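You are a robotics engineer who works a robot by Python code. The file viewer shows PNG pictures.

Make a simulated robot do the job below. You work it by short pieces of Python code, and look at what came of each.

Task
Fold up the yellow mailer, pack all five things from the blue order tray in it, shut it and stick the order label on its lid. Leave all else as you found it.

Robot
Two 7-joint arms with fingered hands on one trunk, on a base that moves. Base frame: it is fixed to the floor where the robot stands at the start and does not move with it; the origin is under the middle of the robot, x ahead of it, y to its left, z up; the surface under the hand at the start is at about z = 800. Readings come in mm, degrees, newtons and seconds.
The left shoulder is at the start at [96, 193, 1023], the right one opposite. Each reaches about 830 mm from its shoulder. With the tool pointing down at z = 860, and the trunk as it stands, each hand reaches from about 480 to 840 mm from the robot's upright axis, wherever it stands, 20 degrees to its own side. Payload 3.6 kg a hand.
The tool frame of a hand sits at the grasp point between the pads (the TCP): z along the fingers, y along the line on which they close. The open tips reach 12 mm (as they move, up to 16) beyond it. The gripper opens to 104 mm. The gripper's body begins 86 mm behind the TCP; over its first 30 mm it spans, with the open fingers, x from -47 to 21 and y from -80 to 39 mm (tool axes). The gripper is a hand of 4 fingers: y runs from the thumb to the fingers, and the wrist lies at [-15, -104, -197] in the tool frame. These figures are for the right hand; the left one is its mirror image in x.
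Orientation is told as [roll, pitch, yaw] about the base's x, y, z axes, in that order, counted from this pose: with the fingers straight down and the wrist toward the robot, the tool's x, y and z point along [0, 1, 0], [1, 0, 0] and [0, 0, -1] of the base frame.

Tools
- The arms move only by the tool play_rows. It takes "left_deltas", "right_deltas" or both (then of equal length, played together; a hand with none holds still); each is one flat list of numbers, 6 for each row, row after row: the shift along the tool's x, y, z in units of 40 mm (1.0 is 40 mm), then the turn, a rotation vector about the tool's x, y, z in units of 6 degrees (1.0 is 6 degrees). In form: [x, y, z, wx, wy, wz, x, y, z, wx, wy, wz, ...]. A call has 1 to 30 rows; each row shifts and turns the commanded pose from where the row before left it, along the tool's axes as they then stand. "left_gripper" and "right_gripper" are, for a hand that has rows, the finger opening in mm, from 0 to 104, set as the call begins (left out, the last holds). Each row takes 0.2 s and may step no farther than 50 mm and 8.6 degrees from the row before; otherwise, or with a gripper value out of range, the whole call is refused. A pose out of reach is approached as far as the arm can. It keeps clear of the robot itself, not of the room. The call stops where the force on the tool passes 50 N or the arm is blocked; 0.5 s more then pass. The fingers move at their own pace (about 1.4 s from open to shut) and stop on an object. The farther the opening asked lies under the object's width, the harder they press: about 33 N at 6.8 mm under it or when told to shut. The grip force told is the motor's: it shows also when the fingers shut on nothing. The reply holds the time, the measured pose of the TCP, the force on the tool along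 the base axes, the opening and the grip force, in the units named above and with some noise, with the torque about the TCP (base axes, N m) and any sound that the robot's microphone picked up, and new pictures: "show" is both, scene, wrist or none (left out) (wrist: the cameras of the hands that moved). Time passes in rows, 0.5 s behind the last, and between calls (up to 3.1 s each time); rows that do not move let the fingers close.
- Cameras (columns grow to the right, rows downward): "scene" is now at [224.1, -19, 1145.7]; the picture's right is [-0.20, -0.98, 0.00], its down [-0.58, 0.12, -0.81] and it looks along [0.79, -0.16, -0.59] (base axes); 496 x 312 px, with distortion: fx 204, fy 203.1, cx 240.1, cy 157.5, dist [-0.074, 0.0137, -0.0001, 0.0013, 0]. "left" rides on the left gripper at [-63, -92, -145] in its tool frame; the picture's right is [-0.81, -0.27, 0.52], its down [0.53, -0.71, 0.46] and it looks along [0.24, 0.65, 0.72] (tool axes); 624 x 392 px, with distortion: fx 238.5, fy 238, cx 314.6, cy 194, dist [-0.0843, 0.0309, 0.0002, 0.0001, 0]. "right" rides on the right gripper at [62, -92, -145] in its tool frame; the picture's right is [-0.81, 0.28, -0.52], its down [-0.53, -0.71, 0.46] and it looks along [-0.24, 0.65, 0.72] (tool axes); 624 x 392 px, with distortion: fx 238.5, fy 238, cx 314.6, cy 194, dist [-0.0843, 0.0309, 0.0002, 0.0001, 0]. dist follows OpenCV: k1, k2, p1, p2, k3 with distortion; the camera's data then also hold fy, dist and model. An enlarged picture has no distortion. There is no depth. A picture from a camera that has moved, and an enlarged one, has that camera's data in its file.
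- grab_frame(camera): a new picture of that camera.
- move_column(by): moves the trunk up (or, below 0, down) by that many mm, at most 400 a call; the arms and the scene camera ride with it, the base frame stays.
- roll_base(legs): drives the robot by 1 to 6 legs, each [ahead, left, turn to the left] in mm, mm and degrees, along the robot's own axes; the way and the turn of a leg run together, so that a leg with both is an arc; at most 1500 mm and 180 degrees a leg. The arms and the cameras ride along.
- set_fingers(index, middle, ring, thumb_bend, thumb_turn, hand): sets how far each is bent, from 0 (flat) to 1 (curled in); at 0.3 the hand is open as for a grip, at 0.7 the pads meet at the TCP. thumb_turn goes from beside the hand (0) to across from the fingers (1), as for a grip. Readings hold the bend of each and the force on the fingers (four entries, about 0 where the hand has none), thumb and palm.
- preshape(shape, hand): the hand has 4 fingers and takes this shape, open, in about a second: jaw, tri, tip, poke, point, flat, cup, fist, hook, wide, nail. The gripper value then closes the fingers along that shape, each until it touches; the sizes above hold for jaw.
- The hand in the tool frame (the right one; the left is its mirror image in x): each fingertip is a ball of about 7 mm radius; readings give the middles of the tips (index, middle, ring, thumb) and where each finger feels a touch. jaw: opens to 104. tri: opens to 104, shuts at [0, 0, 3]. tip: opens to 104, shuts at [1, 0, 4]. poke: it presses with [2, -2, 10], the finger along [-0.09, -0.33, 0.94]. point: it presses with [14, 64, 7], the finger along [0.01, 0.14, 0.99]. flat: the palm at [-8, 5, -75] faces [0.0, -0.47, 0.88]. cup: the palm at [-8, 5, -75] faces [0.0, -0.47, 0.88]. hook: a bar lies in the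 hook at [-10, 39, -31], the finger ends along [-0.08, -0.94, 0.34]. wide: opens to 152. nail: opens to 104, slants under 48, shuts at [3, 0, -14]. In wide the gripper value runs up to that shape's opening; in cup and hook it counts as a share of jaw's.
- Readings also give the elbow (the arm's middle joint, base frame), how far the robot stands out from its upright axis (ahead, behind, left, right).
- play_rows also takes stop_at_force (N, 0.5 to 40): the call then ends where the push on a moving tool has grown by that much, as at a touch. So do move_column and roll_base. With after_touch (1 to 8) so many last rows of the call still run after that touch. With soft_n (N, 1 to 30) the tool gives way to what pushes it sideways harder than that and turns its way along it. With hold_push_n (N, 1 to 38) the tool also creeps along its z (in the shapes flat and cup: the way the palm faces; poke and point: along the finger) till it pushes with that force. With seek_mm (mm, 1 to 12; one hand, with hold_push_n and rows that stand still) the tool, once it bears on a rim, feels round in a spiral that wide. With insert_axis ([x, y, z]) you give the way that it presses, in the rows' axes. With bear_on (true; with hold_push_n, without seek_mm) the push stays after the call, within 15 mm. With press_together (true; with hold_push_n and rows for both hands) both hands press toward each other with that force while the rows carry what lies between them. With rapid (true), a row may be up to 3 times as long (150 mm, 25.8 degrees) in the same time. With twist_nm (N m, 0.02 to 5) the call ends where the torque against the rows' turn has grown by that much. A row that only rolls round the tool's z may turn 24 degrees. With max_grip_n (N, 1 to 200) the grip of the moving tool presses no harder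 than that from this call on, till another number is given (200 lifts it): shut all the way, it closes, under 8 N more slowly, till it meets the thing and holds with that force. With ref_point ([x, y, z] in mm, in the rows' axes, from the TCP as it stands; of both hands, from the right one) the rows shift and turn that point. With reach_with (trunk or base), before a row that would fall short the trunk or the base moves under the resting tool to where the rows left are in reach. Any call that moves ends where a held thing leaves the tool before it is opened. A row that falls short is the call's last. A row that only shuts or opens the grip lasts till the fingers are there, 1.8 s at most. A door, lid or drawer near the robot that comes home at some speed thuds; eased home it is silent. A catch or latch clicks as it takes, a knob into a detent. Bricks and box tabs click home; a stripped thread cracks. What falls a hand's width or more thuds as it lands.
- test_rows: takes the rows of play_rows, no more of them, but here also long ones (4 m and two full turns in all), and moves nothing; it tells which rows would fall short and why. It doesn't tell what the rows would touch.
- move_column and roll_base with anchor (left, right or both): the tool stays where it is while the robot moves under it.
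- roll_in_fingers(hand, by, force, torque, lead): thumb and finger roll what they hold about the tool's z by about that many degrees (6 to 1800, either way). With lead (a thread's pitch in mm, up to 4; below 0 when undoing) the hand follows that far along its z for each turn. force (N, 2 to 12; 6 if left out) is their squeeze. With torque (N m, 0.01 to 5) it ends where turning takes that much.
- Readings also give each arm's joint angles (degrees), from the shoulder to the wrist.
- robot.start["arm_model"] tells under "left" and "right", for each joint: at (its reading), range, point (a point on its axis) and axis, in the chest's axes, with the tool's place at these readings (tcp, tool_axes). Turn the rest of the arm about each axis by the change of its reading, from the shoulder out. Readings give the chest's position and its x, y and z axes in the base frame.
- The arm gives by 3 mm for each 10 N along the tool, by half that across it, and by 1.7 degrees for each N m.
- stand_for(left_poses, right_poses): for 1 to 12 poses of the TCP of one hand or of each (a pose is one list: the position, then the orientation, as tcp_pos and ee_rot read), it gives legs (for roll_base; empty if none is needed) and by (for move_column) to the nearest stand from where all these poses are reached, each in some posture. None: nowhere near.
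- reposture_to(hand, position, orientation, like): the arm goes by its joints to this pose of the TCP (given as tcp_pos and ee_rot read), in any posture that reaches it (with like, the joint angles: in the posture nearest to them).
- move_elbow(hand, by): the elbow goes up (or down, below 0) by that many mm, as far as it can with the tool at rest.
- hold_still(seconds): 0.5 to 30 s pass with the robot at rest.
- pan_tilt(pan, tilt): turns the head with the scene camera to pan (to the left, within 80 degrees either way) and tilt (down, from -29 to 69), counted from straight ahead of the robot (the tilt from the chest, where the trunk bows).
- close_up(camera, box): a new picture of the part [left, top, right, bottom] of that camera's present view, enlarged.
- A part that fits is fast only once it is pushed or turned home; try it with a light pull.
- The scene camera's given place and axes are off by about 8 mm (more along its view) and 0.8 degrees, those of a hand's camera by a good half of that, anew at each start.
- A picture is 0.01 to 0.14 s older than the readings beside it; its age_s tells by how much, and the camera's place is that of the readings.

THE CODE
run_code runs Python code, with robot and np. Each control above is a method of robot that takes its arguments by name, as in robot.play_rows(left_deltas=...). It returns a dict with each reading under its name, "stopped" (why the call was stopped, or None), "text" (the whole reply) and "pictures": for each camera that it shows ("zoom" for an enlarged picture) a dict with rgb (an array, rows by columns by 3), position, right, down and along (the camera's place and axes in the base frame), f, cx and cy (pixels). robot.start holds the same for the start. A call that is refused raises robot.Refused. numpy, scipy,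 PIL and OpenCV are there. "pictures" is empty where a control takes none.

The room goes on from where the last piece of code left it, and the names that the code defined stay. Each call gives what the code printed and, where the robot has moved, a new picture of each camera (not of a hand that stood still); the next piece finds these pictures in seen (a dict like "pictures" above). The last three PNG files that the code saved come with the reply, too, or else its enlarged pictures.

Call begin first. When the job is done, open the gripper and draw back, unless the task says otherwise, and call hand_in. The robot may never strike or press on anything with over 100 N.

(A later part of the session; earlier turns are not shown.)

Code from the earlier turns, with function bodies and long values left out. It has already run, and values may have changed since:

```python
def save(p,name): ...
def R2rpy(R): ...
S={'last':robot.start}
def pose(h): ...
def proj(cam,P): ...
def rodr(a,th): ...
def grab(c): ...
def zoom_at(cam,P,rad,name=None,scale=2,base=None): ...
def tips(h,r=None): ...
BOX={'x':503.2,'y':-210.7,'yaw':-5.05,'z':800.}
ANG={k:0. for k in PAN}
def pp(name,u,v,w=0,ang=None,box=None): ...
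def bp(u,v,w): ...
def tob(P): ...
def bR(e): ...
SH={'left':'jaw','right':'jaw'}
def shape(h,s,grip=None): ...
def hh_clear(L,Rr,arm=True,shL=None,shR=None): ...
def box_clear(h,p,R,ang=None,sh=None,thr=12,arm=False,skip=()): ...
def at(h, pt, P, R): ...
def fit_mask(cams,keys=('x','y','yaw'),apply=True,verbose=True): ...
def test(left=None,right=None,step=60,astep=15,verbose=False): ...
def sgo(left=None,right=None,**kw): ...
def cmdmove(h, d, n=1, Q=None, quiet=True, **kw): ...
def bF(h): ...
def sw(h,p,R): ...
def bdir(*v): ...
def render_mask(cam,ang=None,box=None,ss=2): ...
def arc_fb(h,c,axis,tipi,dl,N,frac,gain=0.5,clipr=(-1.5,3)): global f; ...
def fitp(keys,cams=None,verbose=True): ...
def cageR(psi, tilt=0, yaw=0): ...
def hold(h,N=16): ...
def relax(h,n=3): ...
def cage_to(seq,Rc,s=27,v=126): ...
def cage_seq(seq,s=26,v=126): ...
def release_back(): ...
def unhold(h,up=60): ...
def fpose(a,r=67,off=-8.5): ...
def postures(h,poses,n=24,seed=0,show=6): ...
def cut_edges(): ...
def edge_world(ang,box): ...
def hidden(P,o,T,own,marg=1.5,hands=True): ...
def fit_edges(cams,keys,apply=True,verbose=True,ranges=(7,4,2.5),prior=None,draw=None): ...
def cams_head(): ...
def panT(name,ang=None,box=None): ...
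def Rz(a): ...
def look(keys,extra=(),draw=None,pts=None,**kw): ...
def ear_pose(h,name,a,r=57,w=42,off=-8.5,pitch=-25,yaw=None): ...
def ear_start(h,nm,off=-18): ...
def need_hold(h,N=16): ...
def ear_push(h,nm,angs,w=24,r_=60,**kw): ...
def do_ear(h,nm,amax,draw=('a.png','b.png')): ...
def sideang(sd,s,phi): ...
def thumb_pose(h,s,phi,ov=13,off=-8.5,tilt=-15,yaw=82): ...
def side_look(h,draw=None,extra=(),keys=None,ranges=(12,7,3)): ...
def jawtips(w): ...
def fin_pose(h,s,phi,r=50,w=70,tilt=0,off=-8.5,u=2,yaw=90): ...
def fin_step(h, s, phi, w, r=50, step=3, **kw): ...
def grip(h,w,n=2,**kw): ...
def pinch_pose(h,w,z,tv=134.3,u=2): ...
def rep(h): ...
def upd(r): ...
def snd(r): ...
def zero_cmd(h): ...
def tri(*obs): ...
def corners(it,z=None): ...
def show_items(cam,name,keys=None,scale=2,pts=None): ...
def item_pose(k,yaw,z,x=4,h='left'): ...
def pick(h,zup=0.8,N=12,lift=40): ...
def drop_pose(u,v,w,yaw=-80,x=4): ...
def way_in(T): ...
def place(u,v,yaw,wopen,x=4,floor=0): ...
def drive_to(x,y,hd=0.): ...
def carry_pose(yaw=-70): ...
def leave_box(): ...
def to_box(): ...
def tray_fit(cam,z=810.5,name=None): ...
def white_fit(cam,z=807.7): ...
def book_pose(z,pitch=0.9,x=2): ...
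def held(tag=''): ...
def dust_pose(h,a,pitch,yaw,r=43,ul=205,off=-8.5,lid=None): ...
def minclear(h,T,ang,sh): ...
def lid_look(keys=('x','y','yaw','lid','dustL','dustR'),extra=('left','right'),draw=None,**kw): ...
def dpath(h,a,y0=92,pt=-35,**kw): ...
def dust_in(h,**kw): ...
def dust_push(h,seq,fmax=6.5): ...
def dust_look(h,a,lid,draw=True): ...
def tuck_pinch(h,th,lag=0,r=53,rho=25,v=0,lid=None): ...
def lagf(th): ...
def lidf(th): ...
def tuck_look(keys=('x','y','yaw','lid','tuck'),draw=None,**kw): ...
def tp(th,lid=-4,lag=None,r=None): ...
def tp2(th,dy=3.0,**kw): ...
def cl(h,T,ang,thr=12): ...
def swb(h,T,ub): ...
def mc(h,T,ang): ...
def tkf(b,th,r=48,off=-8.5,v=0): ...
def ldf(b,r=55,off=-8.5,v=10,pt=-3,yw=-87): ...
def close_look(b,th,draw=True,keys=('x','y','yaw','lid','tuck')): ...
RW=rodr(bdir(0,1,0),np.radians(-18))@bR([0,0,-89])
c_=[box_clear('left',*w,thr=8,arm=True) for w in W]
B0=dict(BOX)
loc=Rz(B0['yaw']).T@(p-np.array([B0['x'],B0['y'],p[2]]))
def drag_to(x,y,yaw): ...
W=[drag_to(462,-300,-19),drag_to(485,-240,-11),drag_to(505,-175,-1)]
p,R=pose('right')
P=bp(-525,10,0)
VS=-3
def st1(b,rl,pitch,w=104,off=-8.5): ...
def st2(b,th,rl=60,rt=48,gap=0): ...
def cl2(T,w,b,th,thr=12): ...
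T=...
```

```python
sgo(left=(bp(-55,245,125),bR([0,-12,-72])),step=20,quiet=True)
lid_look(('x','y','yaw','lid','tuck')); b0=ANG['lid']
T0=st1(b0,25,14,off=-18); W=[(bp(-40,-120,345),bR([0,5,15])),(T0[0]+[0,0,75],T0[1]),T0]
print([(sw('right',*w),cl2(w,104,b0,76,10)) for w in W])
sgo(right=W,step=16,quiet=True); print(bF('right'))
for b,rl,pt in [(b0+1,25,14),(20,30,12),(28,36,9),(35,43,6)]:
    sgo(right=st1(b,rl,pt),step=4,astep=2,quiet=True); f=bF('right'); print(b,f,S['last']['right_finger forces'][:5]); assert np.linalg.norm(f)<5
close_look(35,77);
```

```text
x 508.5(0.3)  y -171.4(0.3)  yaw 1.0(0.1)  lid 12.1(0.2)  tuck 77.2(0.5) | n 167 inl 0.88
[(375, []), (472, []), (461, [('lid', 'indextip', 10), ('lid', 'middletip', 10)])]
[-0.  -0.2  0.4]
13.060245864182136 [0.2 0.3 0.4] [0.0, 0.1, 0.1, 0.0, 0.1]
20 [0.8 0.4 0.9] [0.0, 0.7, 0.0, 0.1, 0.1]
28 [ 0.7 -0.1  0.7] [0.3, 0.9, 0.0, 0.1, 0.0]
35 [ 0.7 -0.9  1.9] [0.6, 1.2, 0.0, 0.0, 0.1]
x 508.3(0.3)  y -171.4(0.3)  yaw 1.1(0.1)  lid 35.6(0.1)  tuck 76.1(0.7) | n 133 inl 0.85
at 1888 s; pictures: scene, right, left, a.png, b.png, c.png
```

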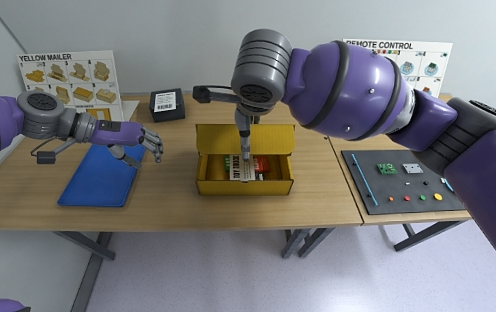

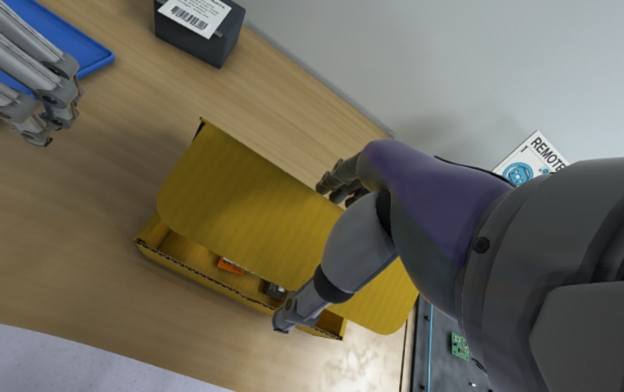

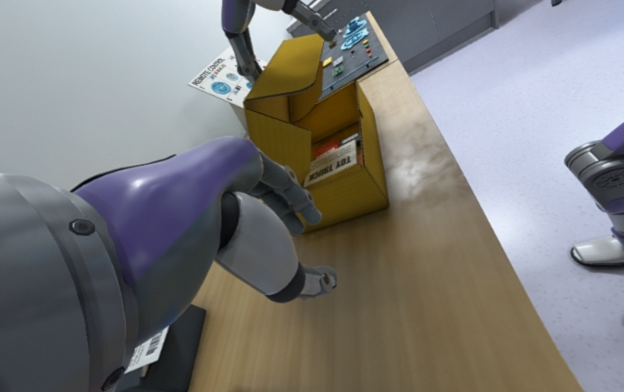

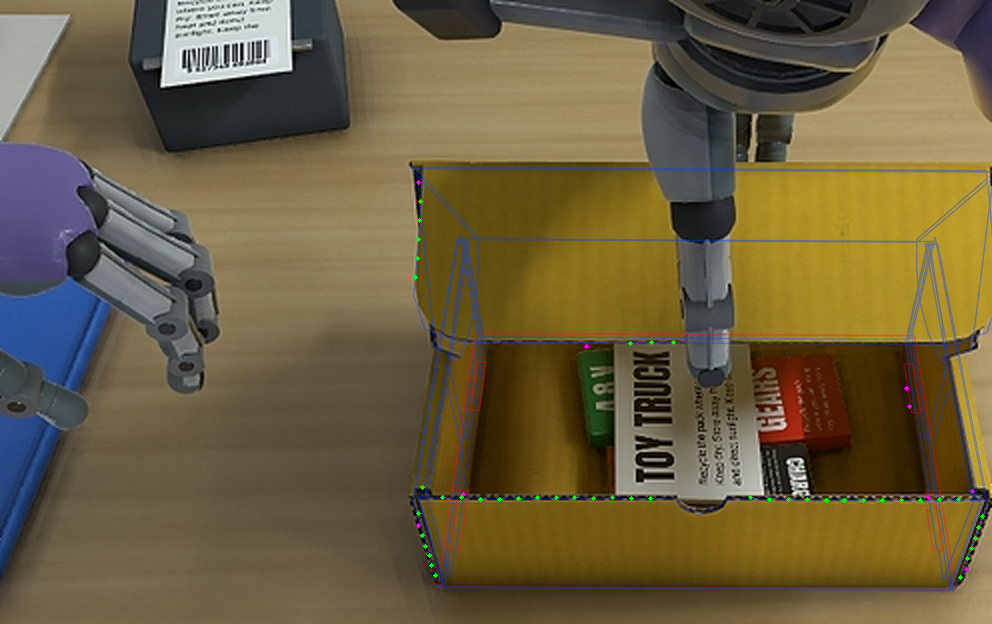

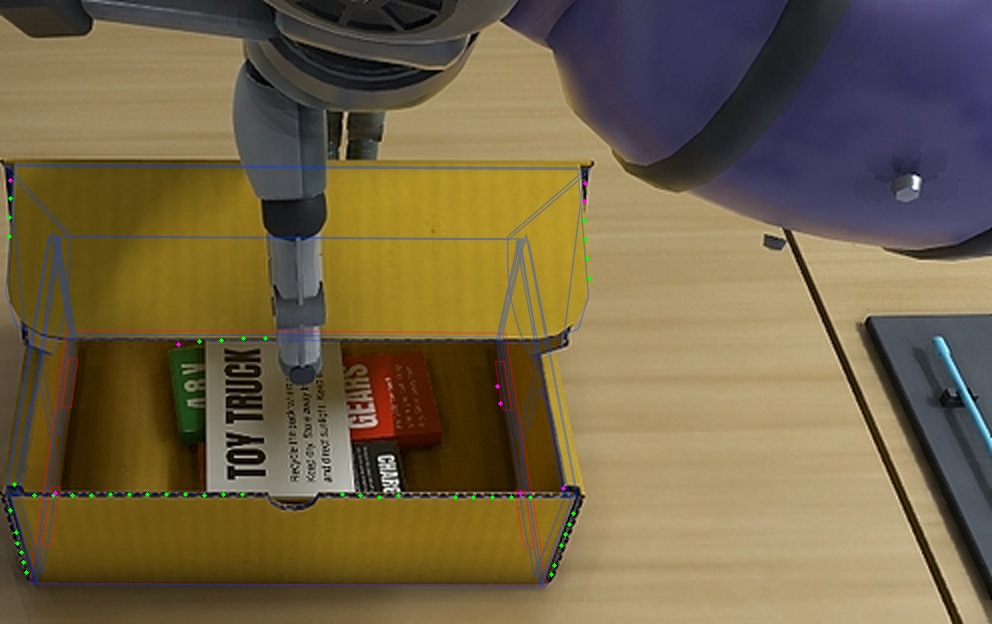

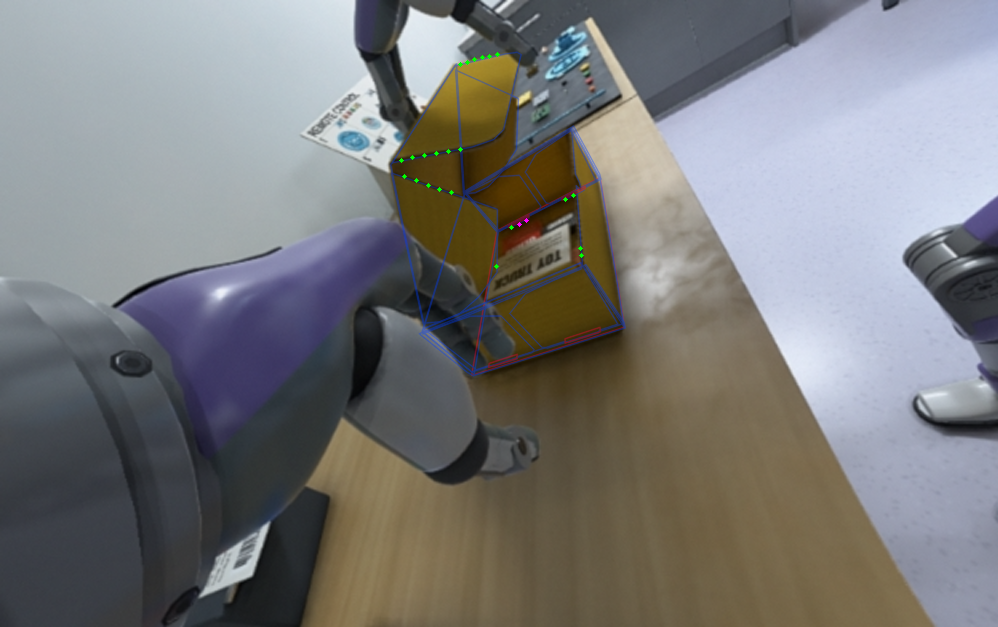

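```python
for b,rl,pt in [(42,50,4),(49,56,2),(55,60,0)]:
    sgo(right=st1(b,rl,pt),step=4,astep=2,quiet=True); f=bF('right'); print(b,f,S['last']['right_finger forces'][:5]); assert np.linalg.norm(f)<5
close_look(55,77,False); assert abs(ANG['lid']-55)<4
def st_go(T,w):
    r=sgo(right=T,step=3,astep=2,quiet=True)
    if r['stopped']: r=sgo(right=T,step=3,astep=2,quiet=True)
    if abs(w-SH['right'])>=2.9: r=grip('right',float(w),n=1)
    f=bF('right'); print('w',round(w,1),S['last']['right_grip_width'],f,S['last']['right_finger forces'][:5],tob(tips('right'))[[1,3]][:,[0,2]].ravel())
for w in (96,88): st_go(st1(55,60,0,w),w)
for b,th in [(55,77),(55,86),(55,93),(56,100),(57,106)]:
    T,w,pt=st2(b,th); st_go(T,w)
close_look(57,105);
```

```text
42 [ 0.6 -0.2  1.6] [1.4, 0.0, 0.0, 0.0, 0.1]
49 [-0.1  0.1  2.5] [1.5, 0.0, 0.1, 0.1, 0.1]
55 [ 0.  -0.1  2.4] [2.0, 0.0, 0.0, 0.1, 0.0]
x 504.0(0.3)  y -170.8(0.3)  yaw 1.3(0.1)  lid 56.1(0.1)  tuck 75.5(0.6) | n 141 inl 0.87
w 96 93.4 [1.4 0.5 1.1] [1.2, 0.0, 0.1, 0.0, 0.0] [   7.3  141.2 -104.5  143.2]
w 88 89.7 [-0.1  0.   0.8] [0.5, 0.4, 0.0, 0.0, 0.0] [  5.6 141.2 -97.7 142.9]
w 80.2 82.5 [ 0.8 -0.3  0.8] [1.1, 0.7, 0.0, 0.1, 0.9] [  6.  140.5 -88.2 141.9]
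w 75.6 75.1 [-0.5 -0.1  1.2] [0.0, 0.0, 0.0, 0.0, 1.3] [  3.4 141.3 -86.  136.4]
w 71.7 70.1 [-1.   0.   0.4] [0.0, 0.0, 0.0, 0.0, 1.4] [  5.1 141.3 -81.9 132.4]
w 67.4 66.7 [-1.1  0.4  1.4] [0.1, 0.3, 0.1, 0.1, 1.5] [  3.7 139.8 -77.5 125.6]
w 63.6 62.5 [ 1.1 -0.3  1.4] [1.8, 1.0, 0.4, 0.1, 2.3] [  4.3 138.6 -71.2 121.1]
x 513.5(0.4)  y -171.0(0.4)  yaw 1.2(0.2)  lid 62.8(0.5)  tuck 90.9(0.7) | n 56 inl 0.75
at 1915 s; pictures: scene, right, a.png, b.png, c.png
```

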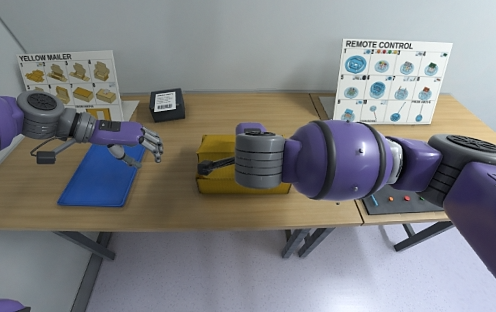

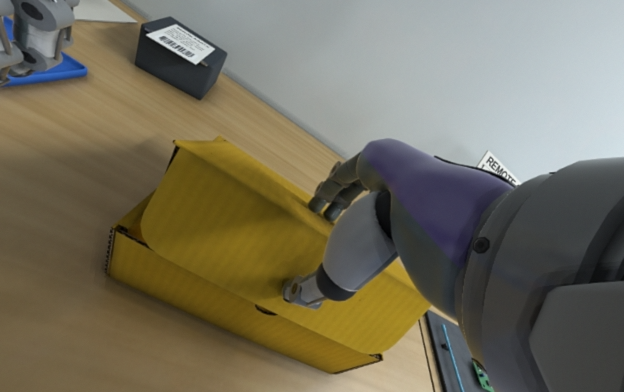

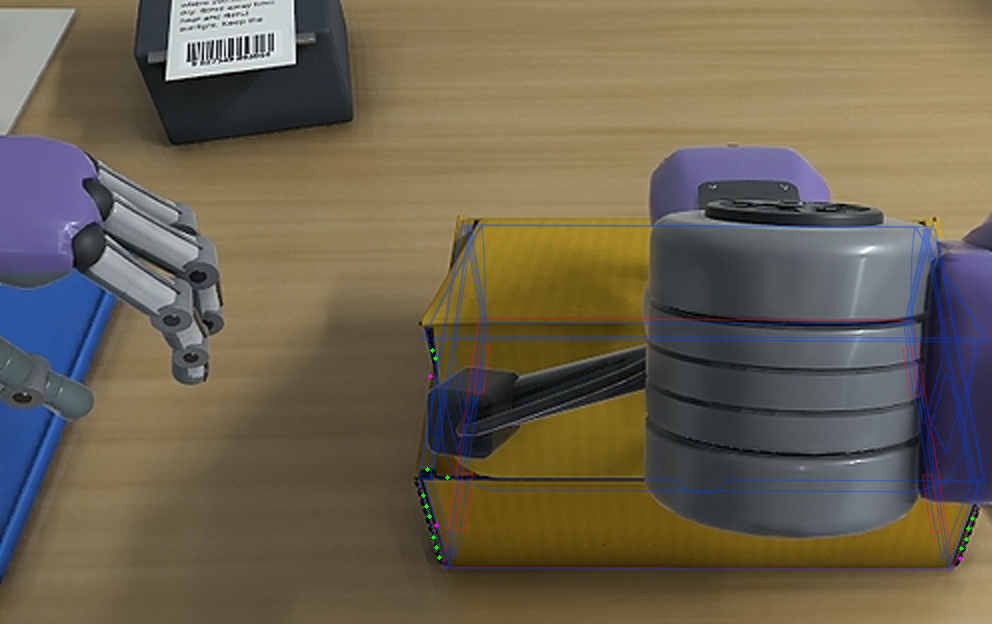

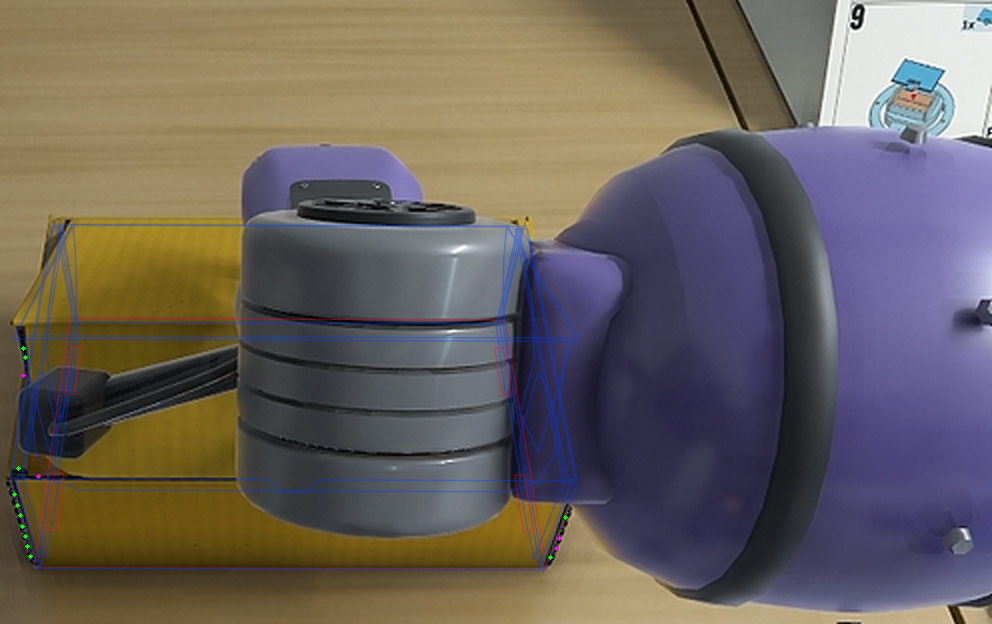

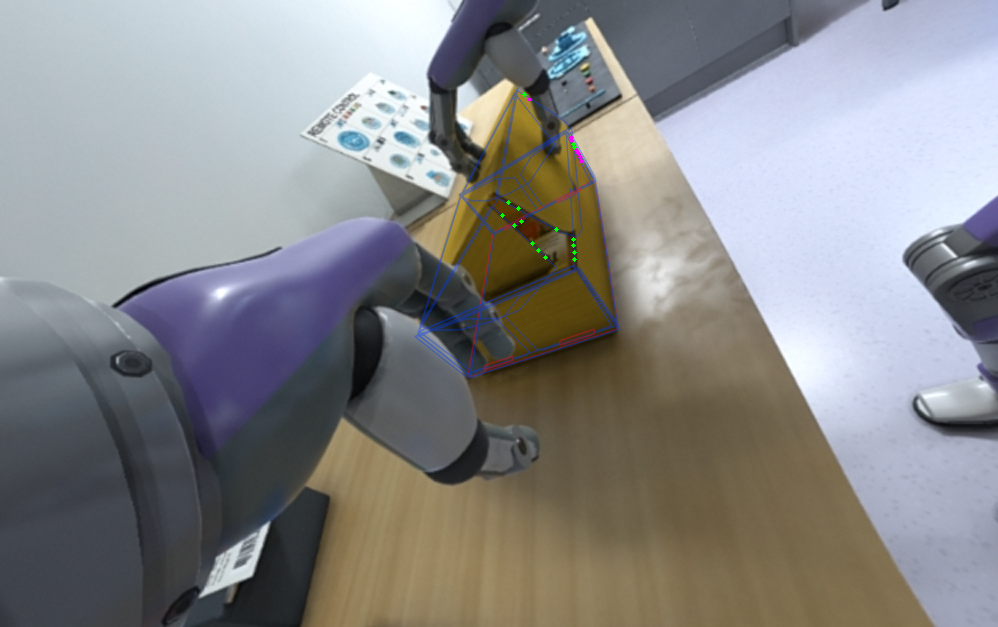

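```python
def close_look(b,th,draw=True,keys=('x','y','yaw','lid','tuck'),ranges=(9,5,3)):
    ANG['lid']=b; ANG['tuck']=th
    return look(keys,(('left',bp(-40,80,90),130),'right'),pts=((bp(0,0,80),190),),draw=['a.png','b.png','c.png'] if draw else None,ranges=ranges)
close_look(60,94)
print(tob(tips('right'))[[0,1,3]].ravel(),'tip',tob(pp('tuck',390,50,0)))
for k,t in (('lid',tips('right')[1]),('tuck',tips('right')[3])):
    Rp,tq=panT(k); print(k,Rp.T@(t-tq)-[318,0,0])
def backstop(gap=0,v=42,w=48,yaw=-68): return at('left',[6,58,3],bp(81.7+7.3+gap,v,w),bR([0,0,yaw]))
for v,yaw in ((42,-68),(55,-62)):
    T=backstop(0,v,48,yaw); print(sw('left',*T),box_clear('left',*T,sh=104.,thr=12,arm=True),hh_clear(T,pose('right'),shL=104.))
```

```text
x 514.3(0.4)  y -171.1(0.4)  yaw 1.4(0.2)  lid 62.9(0.4)  tuck 89.1(0.5) | n 60 inl 0.73
[ -9.    7.8 137.6  -6.   -9.6 138.6 -81.5   1.3 121.1] tip [-92.7  50.   86.8]
lid [-53.4  -9.6 -14.6]
tuck [36.5  1.3 -6.2]
546 [('back', 'index', -5), ('back', 'indextip', -1), ('lid', 'index', -6), ('lid', 'thumb', 10), ('dustL', 'thumb', 10), ('earBL', 'thumb', 12), ('sideL', 'thumb', 7), ('stripL', 'thumb', 7), ('innerL', 'thumb', 11)] (86.1, 'palm', 'indextip')
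530 [('back', 'index', -6), ('back', 'indextip', -1), ('lid', 'index', -7)] (91.3, 'palm', 'indextip')
at 1915 s; pictures: a.png, b.png, c.png
```

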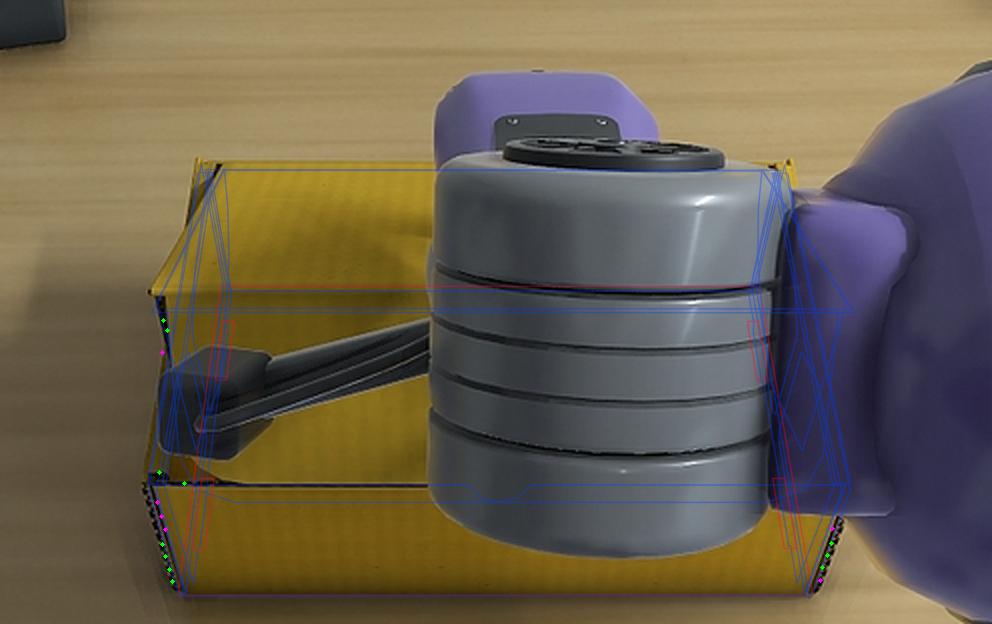

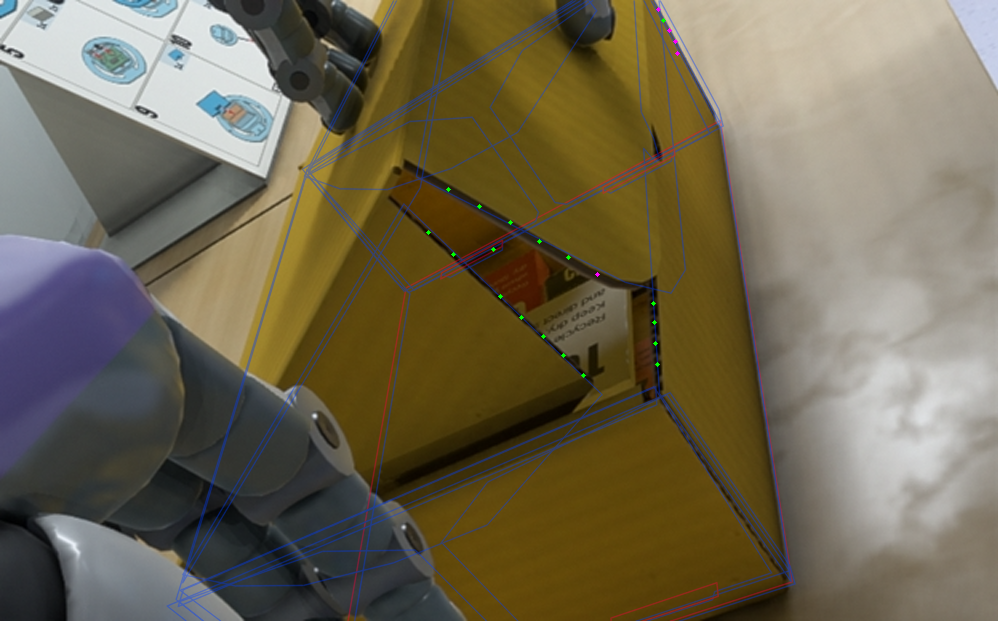

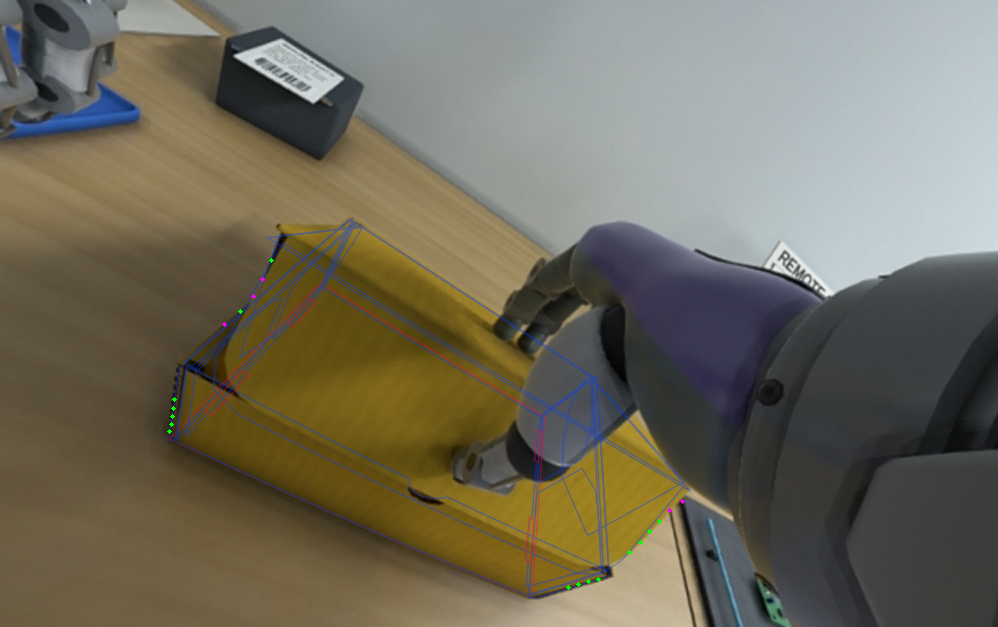

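```python
def from_tips():
    t=tob(tips('right')); Pf=t[:2].mean(0)[[0,2]]; Pt=t[3][[0,2]]; H=np.array([81.3,77.5]); d=Pf-H; L=np.linalg.norm(d)
    el=np.degrees(np.arctan2(d[1],-d[0])-np.arcsin(8.5/L)); b=90-el; Cc=tob(pp('lid',318,0,0,{'lid':b}))[[0,2]]; e=Pt-Cc; l=np.linalg.norm(e)
    th=180-np.degrees(np.arctan2(-e[0],-e[1])-np.arcsin(8.5/l))-b
    print('by tips: lid %.1f tuck %.1f rl %.0f rt %.0f tip'%(b,th,158.5-np.sqrt(L*L-72),np.sqrt(l*l-72)),tob(pp('tuck',390,50,0,{'lid':b,'tuck':th}))[[0,2]]); return b,th,158.5-np.sqrt(L*L-72),np.sqrt(l*l-72)
BOX.update(x=514.0,yaw=1.3); b,th,rl,rt=from_tips(); ANG.update(lid=b,tuck=th)
grip('left',104,n=3)
T=backstop(10,50,65,-66); W=[(T[0]+bdir(-20,110,70),T[1]),(T[0]+bdir(8,20,50),T[1]),T]
c_=[box_clear('left',*w,thr=8,arm=True) for w in W]; print(c_,[hh_clear(w,pose('right')) for w in W],[sw('left',*w) for w in W]); assert not any(c_)
sgo(left=W,step=12,quiet=True); print(bF('left'),tob(tips('left'))[[0,1,3]].ravel())
for i in range(8):
    cmdmove('left',bdir(-1.5,0,0)); r=upd(robot.hold_still(seconds=0.5)); print(tob(tips('left'))[0],r['left_finger forces'][:2],r['right_finger forces'][:5])
    if r['left_finger forces'][0]>0.5: break
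zoom_at('scene',bp(0,40,80),190,'a.png'); zoom_at('right',bp(-60,60,90),120,'b.png');
```

```text
by tips: lid 60.1 tuck 96.6 rl 52 rt 42 tip [-83.7  90.9]
[[], [], [('lid', 'index', 8)]] [(161.2, 'indextip', 'indextip'), (115.5, 'index', 'indextip'), (97.6, 'index', 'indextip')] [523, 542, 545]
Traceback (most recent call last):
  File "code193", line 9, in <module>
    c_=[box_clear('left',*w,thr=8,arm=True) for w in W]; print(c_,[hh_clear(w,pose('right')) for w in W],[sw('left',*w) for w in W]); assert not any(c_)
                                                                                                                                             ^^^^^^^^^^^
AssertionError
at 1920 s; pictures: scene, left
```

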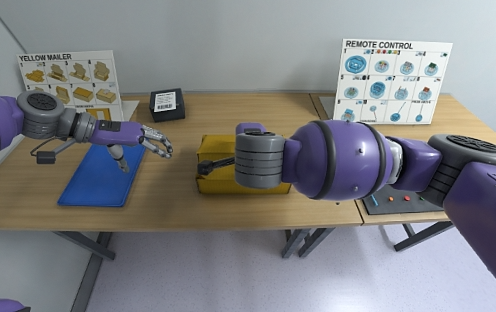

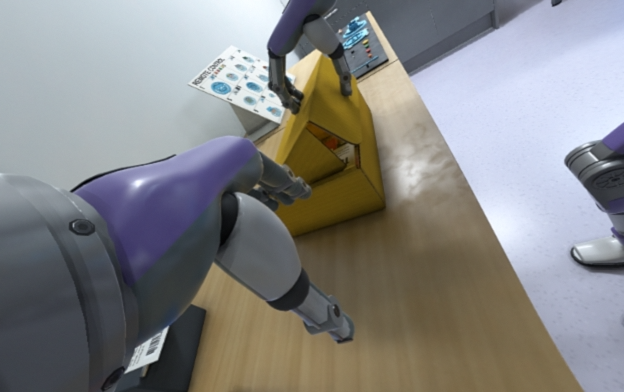

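```python
sgo(left=W,step=12,quiet=True); print(bF('left'),tob(tips('left'))[[0,1,3]].ravel())
for i in range(8):
    cmdmove('left',bdir(-1.5,0,0)); r=upd(robot.hold_still(seconds=0.5)); print(tob(tips('left'))[0],r['left_finger forces'][:2],r['right_finger forces'][:5])
    if r['left_finger forces'][0]>0.5: break
zoom_at('scene',bp(0,40,80),190,'a.png'); zoom_at('right',bp(-60,60,90),120,'b.png');
```

```text
left hand would fall short: row 5, 6 (row 5: joint 1, 2 at its end (1 is at the shoulder); short by 17.0 mm and 0.0 degrees; another posture of the arm reaches the last pose; with reach_with the robot looks for a place from which the rows are in reach)
left 
Traceback (most recent call last):
  File "code194", line 1, in <module>
    sgo(left=W,step=12,quiet=True); print(bF('left'),tob(tips('left'))[[0,1,3]].ravel())
    ~~~^^^^^^^^^^^^^^^^^^^^^^^^^^^
  File "code28", line 14, in sgo
    assert test(left=left,right=right),'out of reach'
           ~~~~^^^^^^^^^^^^^^^^^^^^^^^
AssertionError: out of reach
at 1923 s; pictures: scene
```

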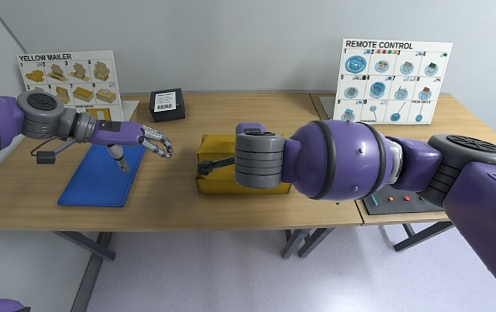

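```python
print(S['last']['left_joint angles'],S['last']['left_elbow'])
def bs_path(v,yaw):
    T=backstop(10,v,65,yaw); return [(T[0]+bdir(-20,100,70),T[1]),(T[0]+bdir(8,15,50),T[1]),T]
for v,yaw in ((65,-62),(75,-58),(85,-50),(70,-72)):
    W=bs_path(v,yaw); print(v,yaw,[sw('left',*w) for w in W],[box_clear('left',*w,thr=8,arm=True) for w in W],test(left=W))
```

```text
[-48.8, 115.2, 45.1, 97.0, 154.8, -37.1, -87.0] [180.3, 300.4, 1238.7]
left hand would fall short: row 6 (row 6: joint 1, 2 at its end (1 is at the shoulder); short by 45.0 mm and 0.0 degrees; another posture of the arm reaches the last pose; with reach_with the robot looks for a place from which the rows are in reach)
left 
65 -62 [513, 532, 535] [[], [], [('back', 'index', 8), ('lid', 'index', 8)]] False
left hand would fall short: row 5 (row 5: joint 1, 2 at its end (1 is at the shoulder); short by 15.0 mm and 0.0 degrees; another posture of the arm reaches the last pose; with reach_with the robot looks for a place from which the rows are in reach)
left 
75 -58 [504, 522, 525] [[], [], [('back', 'index', 8), ('lid', 'index', 7)]] False
85 -50 [485, 502, 506] [[], [], [('back', 'index', 7), ('lid', 'index', 7)]] True
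left hand would fall short: row 5, 6 (row 5: joint 1, 2 at its end (1 is at the shoulder); short by 29.0 mm and 0.0 degrees; another posture of the arm reaches the last pose; with reach_with the robot looks for a place from which the rows are in reach)
left 
70 -72 [542, 560, 562] [[], [], []] False
at 1925 s; pictures: scene
```

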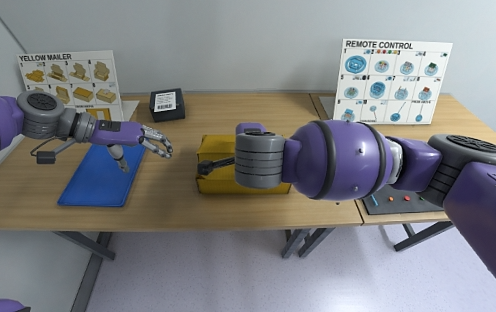

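```python
r=upd(robot.move_elbow(hand='left',by=-120)); print(r['left_joint angles'],r['left_elbow'],r['right_finger forces'][:5])
for v,yaw in ((50,-66),(65,-60),(78,-54)):
    W=bs_path(v,yaw); print(v,yaw,test(left=W))
```

```text
NOTE ['left hand out of reach, approached as far as the arm can: row 1']
[-66.4, 111.1, 68.4, 96.6, 139.4, -41.7, -76.2] [167.3, 308.0, 1201.1] [0.6, 0.2, 0.1, 0.0, 1.5]
left hand would fall short: row 5, 6 (row 5: joint 1, 2 at its end (1 is at the shoulder); short by 19.0 mm and 0.0 degrees; another posture of the arm reaches the last pose; with reach_with the robot looks for a place from which the rows are in reach)
left 
50 -66 False
left hand would fall short: row 5 (row 5: joint 1, 2 at its end (1 is at the shoulder); short by 36.0 mm and 0.0 degrees; another posture of the arm reaches the last pose; with reach_with the robot looks for a place from which the rows are in reach)
left 
65 -60 False
78 -54 True
at 1929 s; pictures: scene
```

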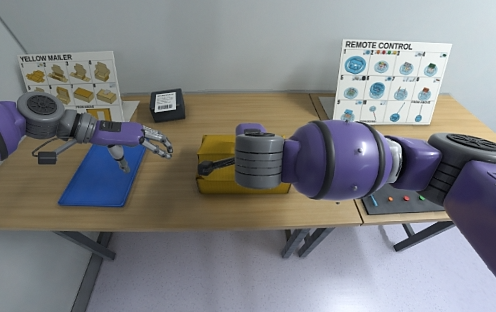

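```python
W=bs_path(80,-52); print([box_clear('left',*w,thr=8,arm=True) for w in W])
sgo(left=W,step=12,quiet=True); print(bF('left'),tob(tips('left'))[[0,1,3]].ravel())
for i in range(8):
    cmdmove('left',bdir(-1.5,0,0)); r=upd(robot.hold_still(seconds=0.5)); print(tob(tips('left'))[0],r['left_finger forces'][:2],r['right_finger forces'][:5])
    if r['left_finger forces'][0]>0.4: break
zoom_at('scene',bp(0,40,80),190,'a.png'); zoom_at('right',bp(-60,60,90),120,'b.png');
```

```text
[[], [], [('back', 'index', 7), ('lid', 'index', 7)]]
[-0.2 -0.   0.1] [101.7  78.2  66.4 114.6  89.3  64.9  33.8 175.1  67. ]
[99.9 78.7 66.1] [0.2, 0.1] [0.4, 0.1, 0.1, 0.0, 1.5]
[96.9 78.8 66. ] [0.0, 0.0] [0.4, 0.2, 0.1, 0.0, 1.5]
[95.5 78.1 66.6] [0.2, 0.0] [0.3, 0.0, 0.0, 0.1, 1.5]
[94.6 78.  65.4] [1.2, 0.1] [0.4, 0.1, 0.2, 0.1, 1.6]
at 1942 s; pictures: scene, left, a.png, b.png
```

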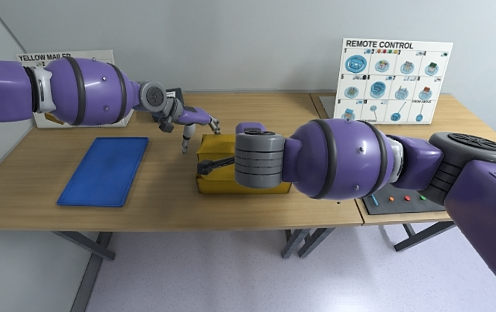

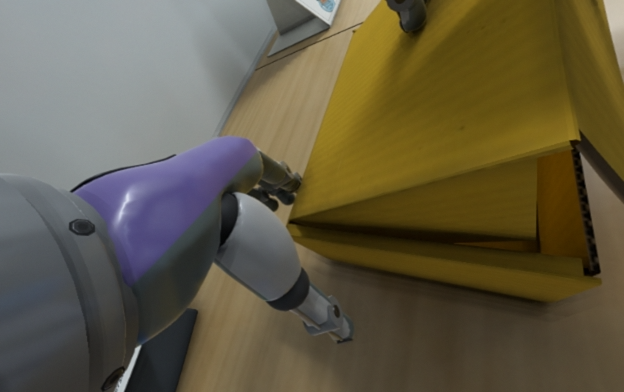

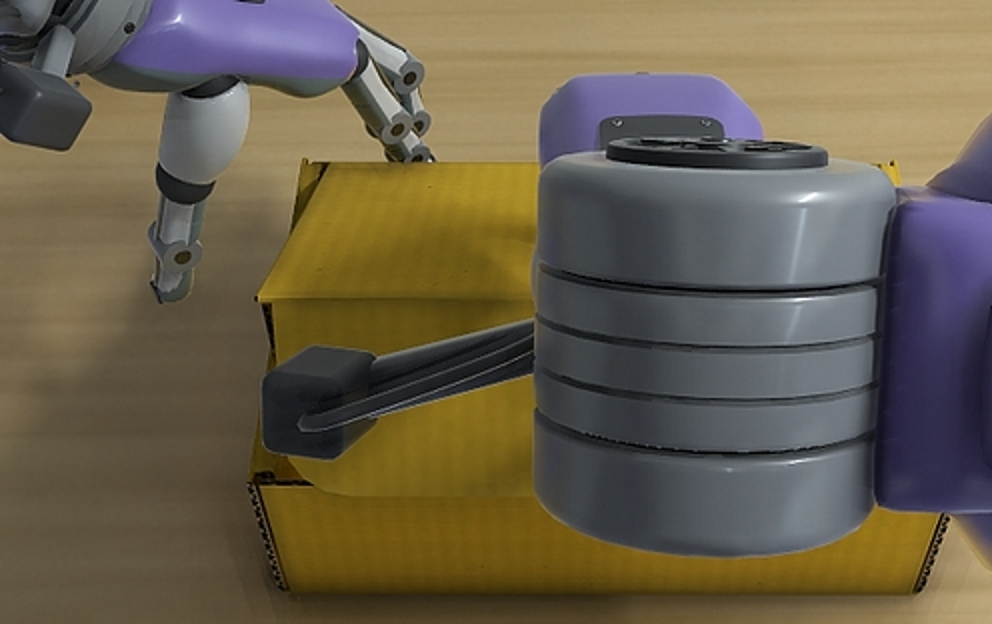

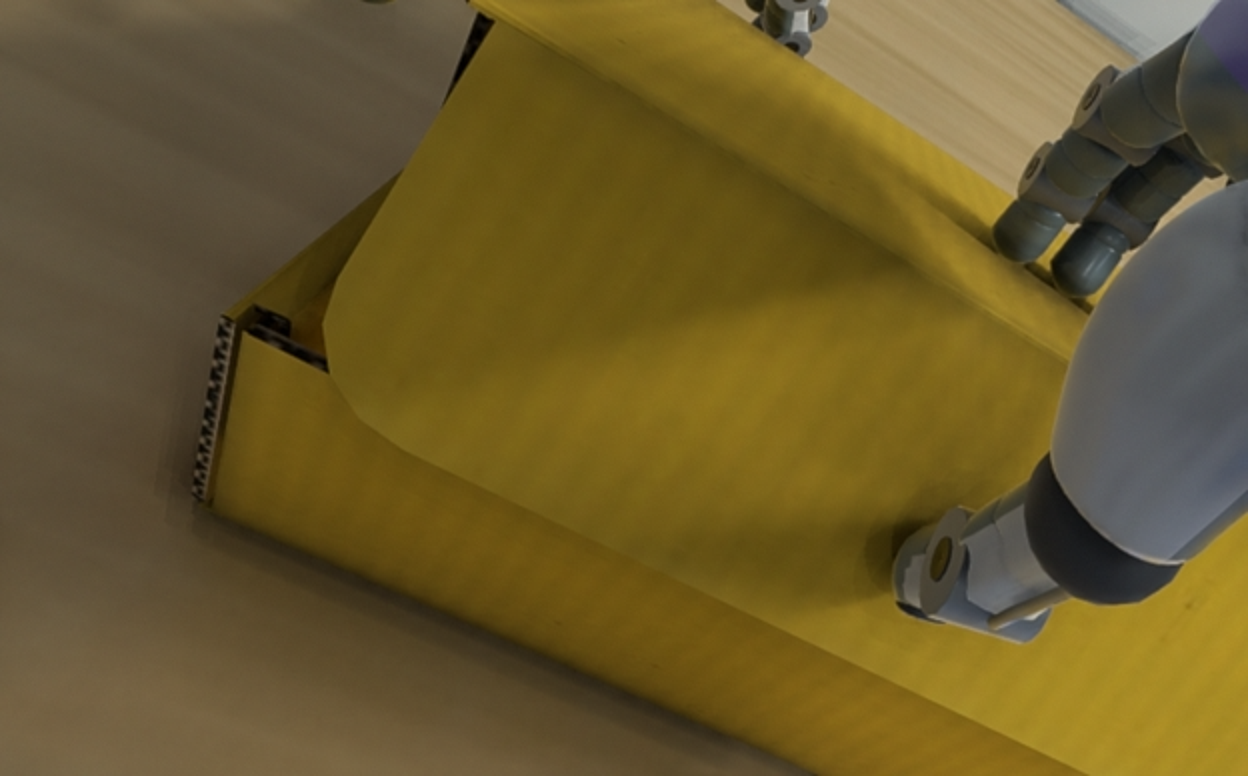

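```python
import inspect
print(VS)
from_tips()
a=zoom_at('scene',bp(-20,0,100),190,'a.png')
b=zoom_at('left',bp(-40,80,90),130,'b.png')
c=grab('right'); save(c['rgb'],'c.png')
```

```text
-3
by tips: lid 60.7 tuck 89.9 rl 49 rt 44 tip [-91.4  93. ]
at 1942 s; pictures: a.png, b.png, c.png
```

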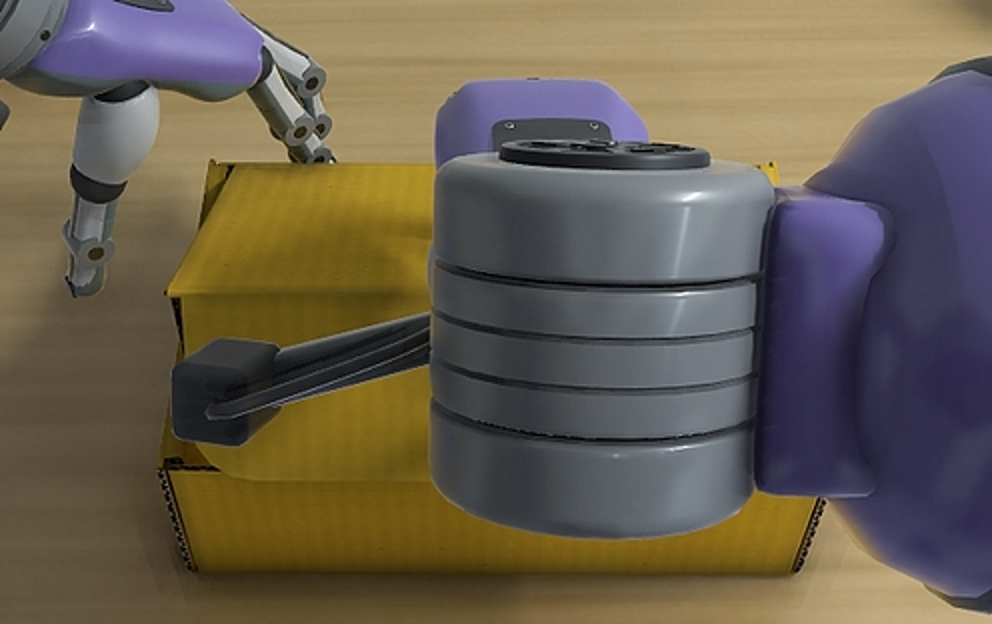

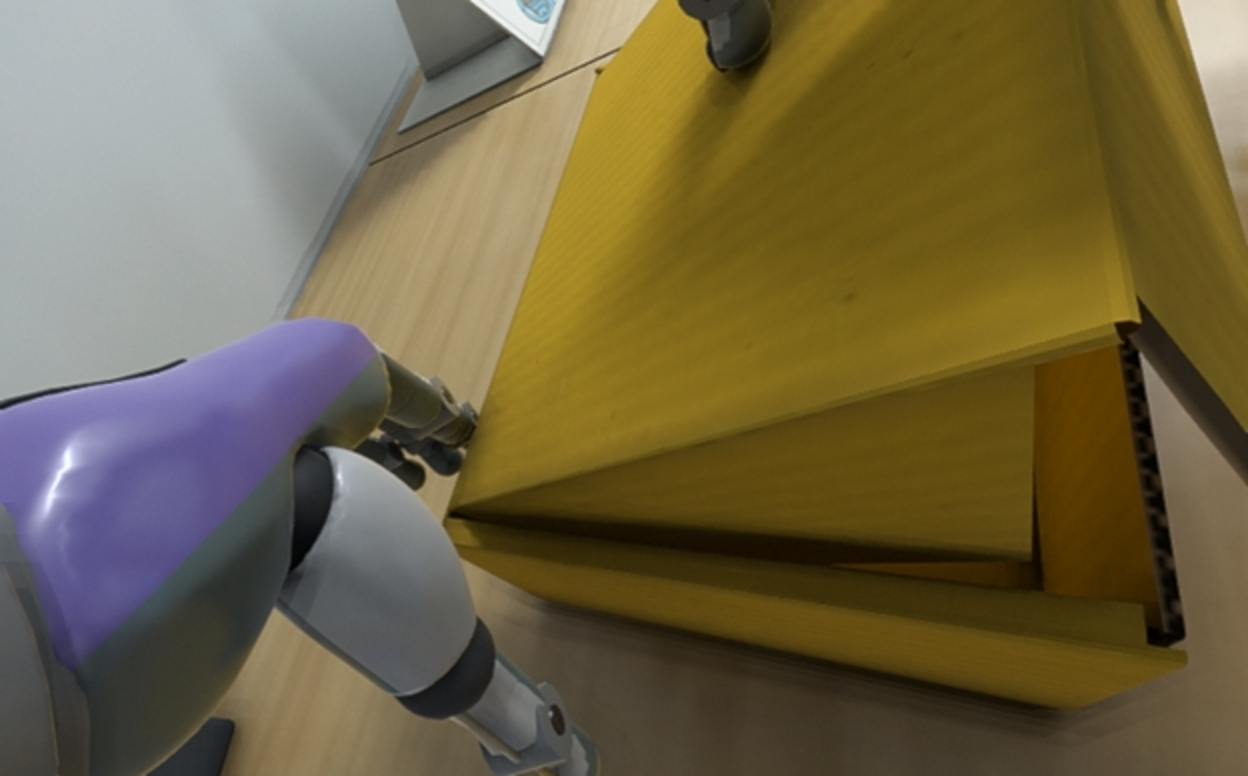

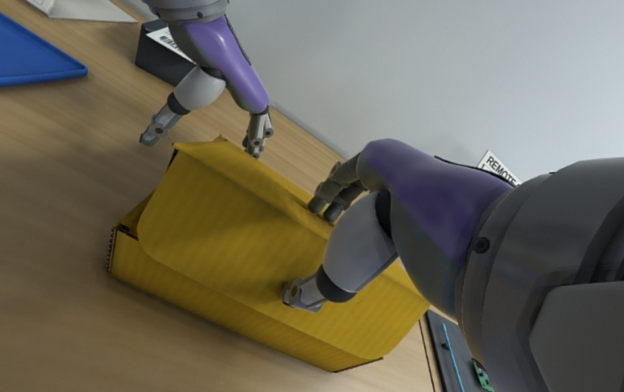

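```python
B0=dict(BOX)
close_look(60.5,91,draw=True,keys=('x','y','yaw','lid','tuck'))
print(BOX,ANG['lid'],ANG['tuck'])
from_tips()
print(tob(tips('left')), S['last']['left_finger forces'], S['last']['right_finger forces'], pose('right')[0], R2rpy(pose('right')[1]))
```

```text
x 514.5(0.3)  y -169.9(0.3)  yaw 2.0(0.1)  lid 55.1(2.1)  tuck 93.3(1.2) | n 69 inl 0.77
{'x': np.float64(514.4903395711515), 'y': np.float64(-169.89545578811854), 'yaw': np.float64(2.0100431758396975), 'z': 799.5, 'hw': -1.0} 55.05041935504936 93.3129037340185
by tips: lid 60.8 tuck 89.2 rl 49 rt 44 tip [-92.2  93. ]
[[ 95.1  75.6  65.4]
 [108.   86.6  63.9]
 [122.8  96.   66. ]
 [ 28.  173.1  66.2]] [1.2, 0.1, 0.1, 0.1, 0.0, 0.0] [0.4, 0.1, 0.2, 0.1, 1.6, 0.0] [ 468.5 -170.8  933.7] [ -0.4 -13.7   1.5]
at 1942 s; pictures: a.png, b.png, c.png
```

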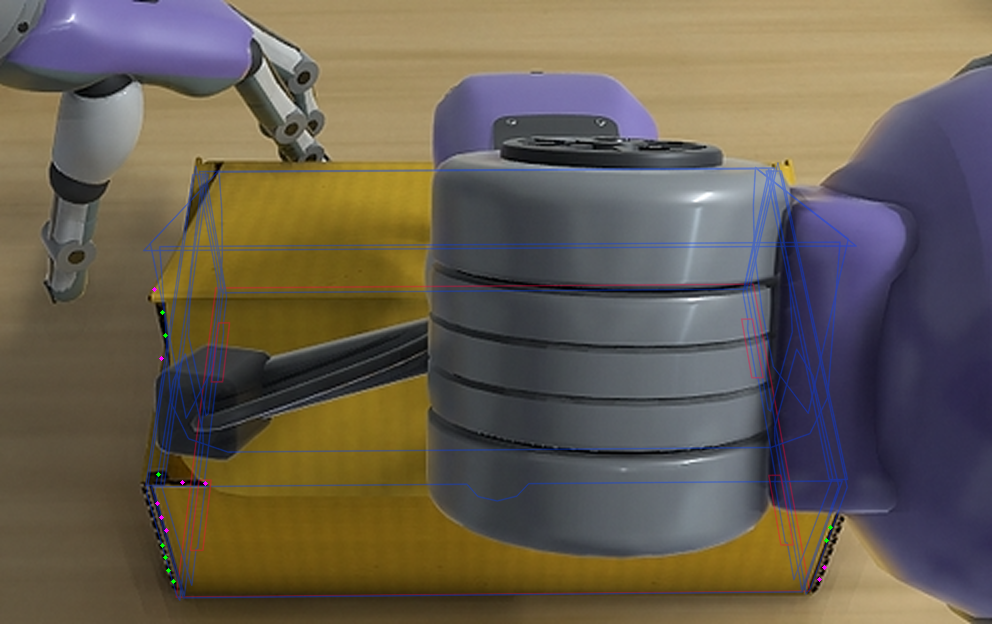

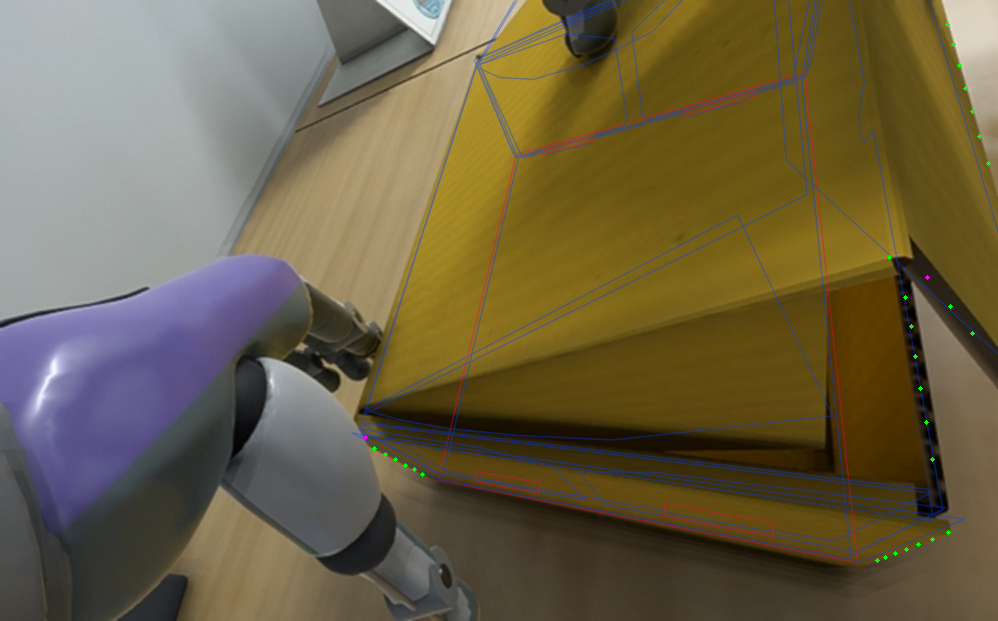

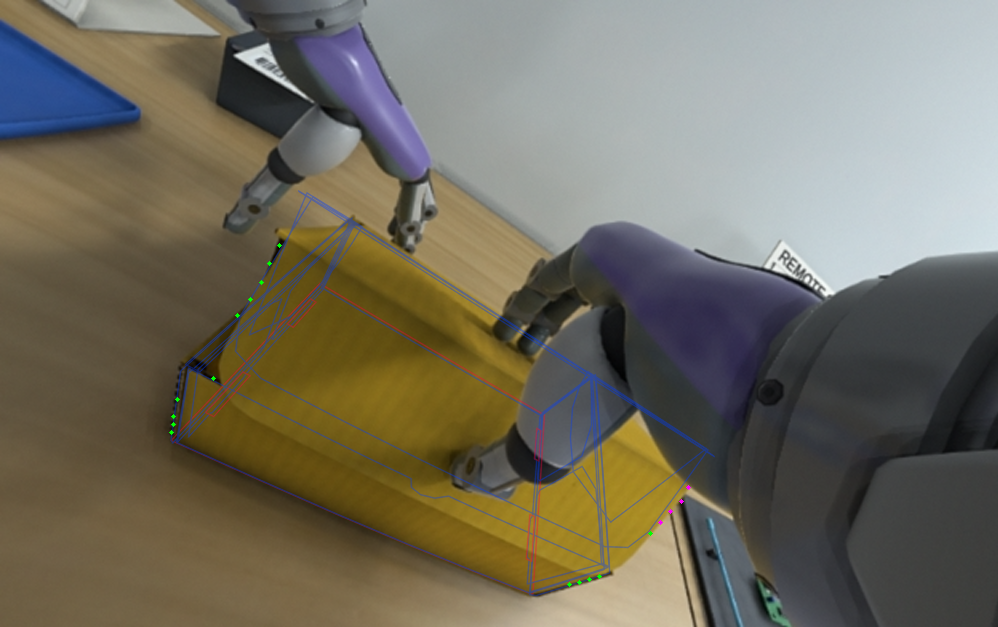

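```python
ANG['lid']=63; ANG['tuck']=88
ca=zoom_at('scene',bp(-60,115,100),70,'a.png')
cb=zoom_at('left',bp(-70,115,110),70,'b.png')
cc=zoom_at('right',bp(-70,110,110),80,'c.png')
for c in (ca,cb,cc):
    print(c['rgb'].shape, proj(c,pp('lid',318,115,0))*2, proj(c,bp(-81.3,115,79))*2)
```

```text
(312, 496, 3) [[444.2  87.1]] [[505.2 515.6]]
(388, 624, 3) [[1120.8  204.6]] [[1171.7  469.8]]
(388, 624, 3) [[709.7 128.3]] [[505.4 547.5]]
at 1942 s; pictures: a.png, b.png, c.png
```

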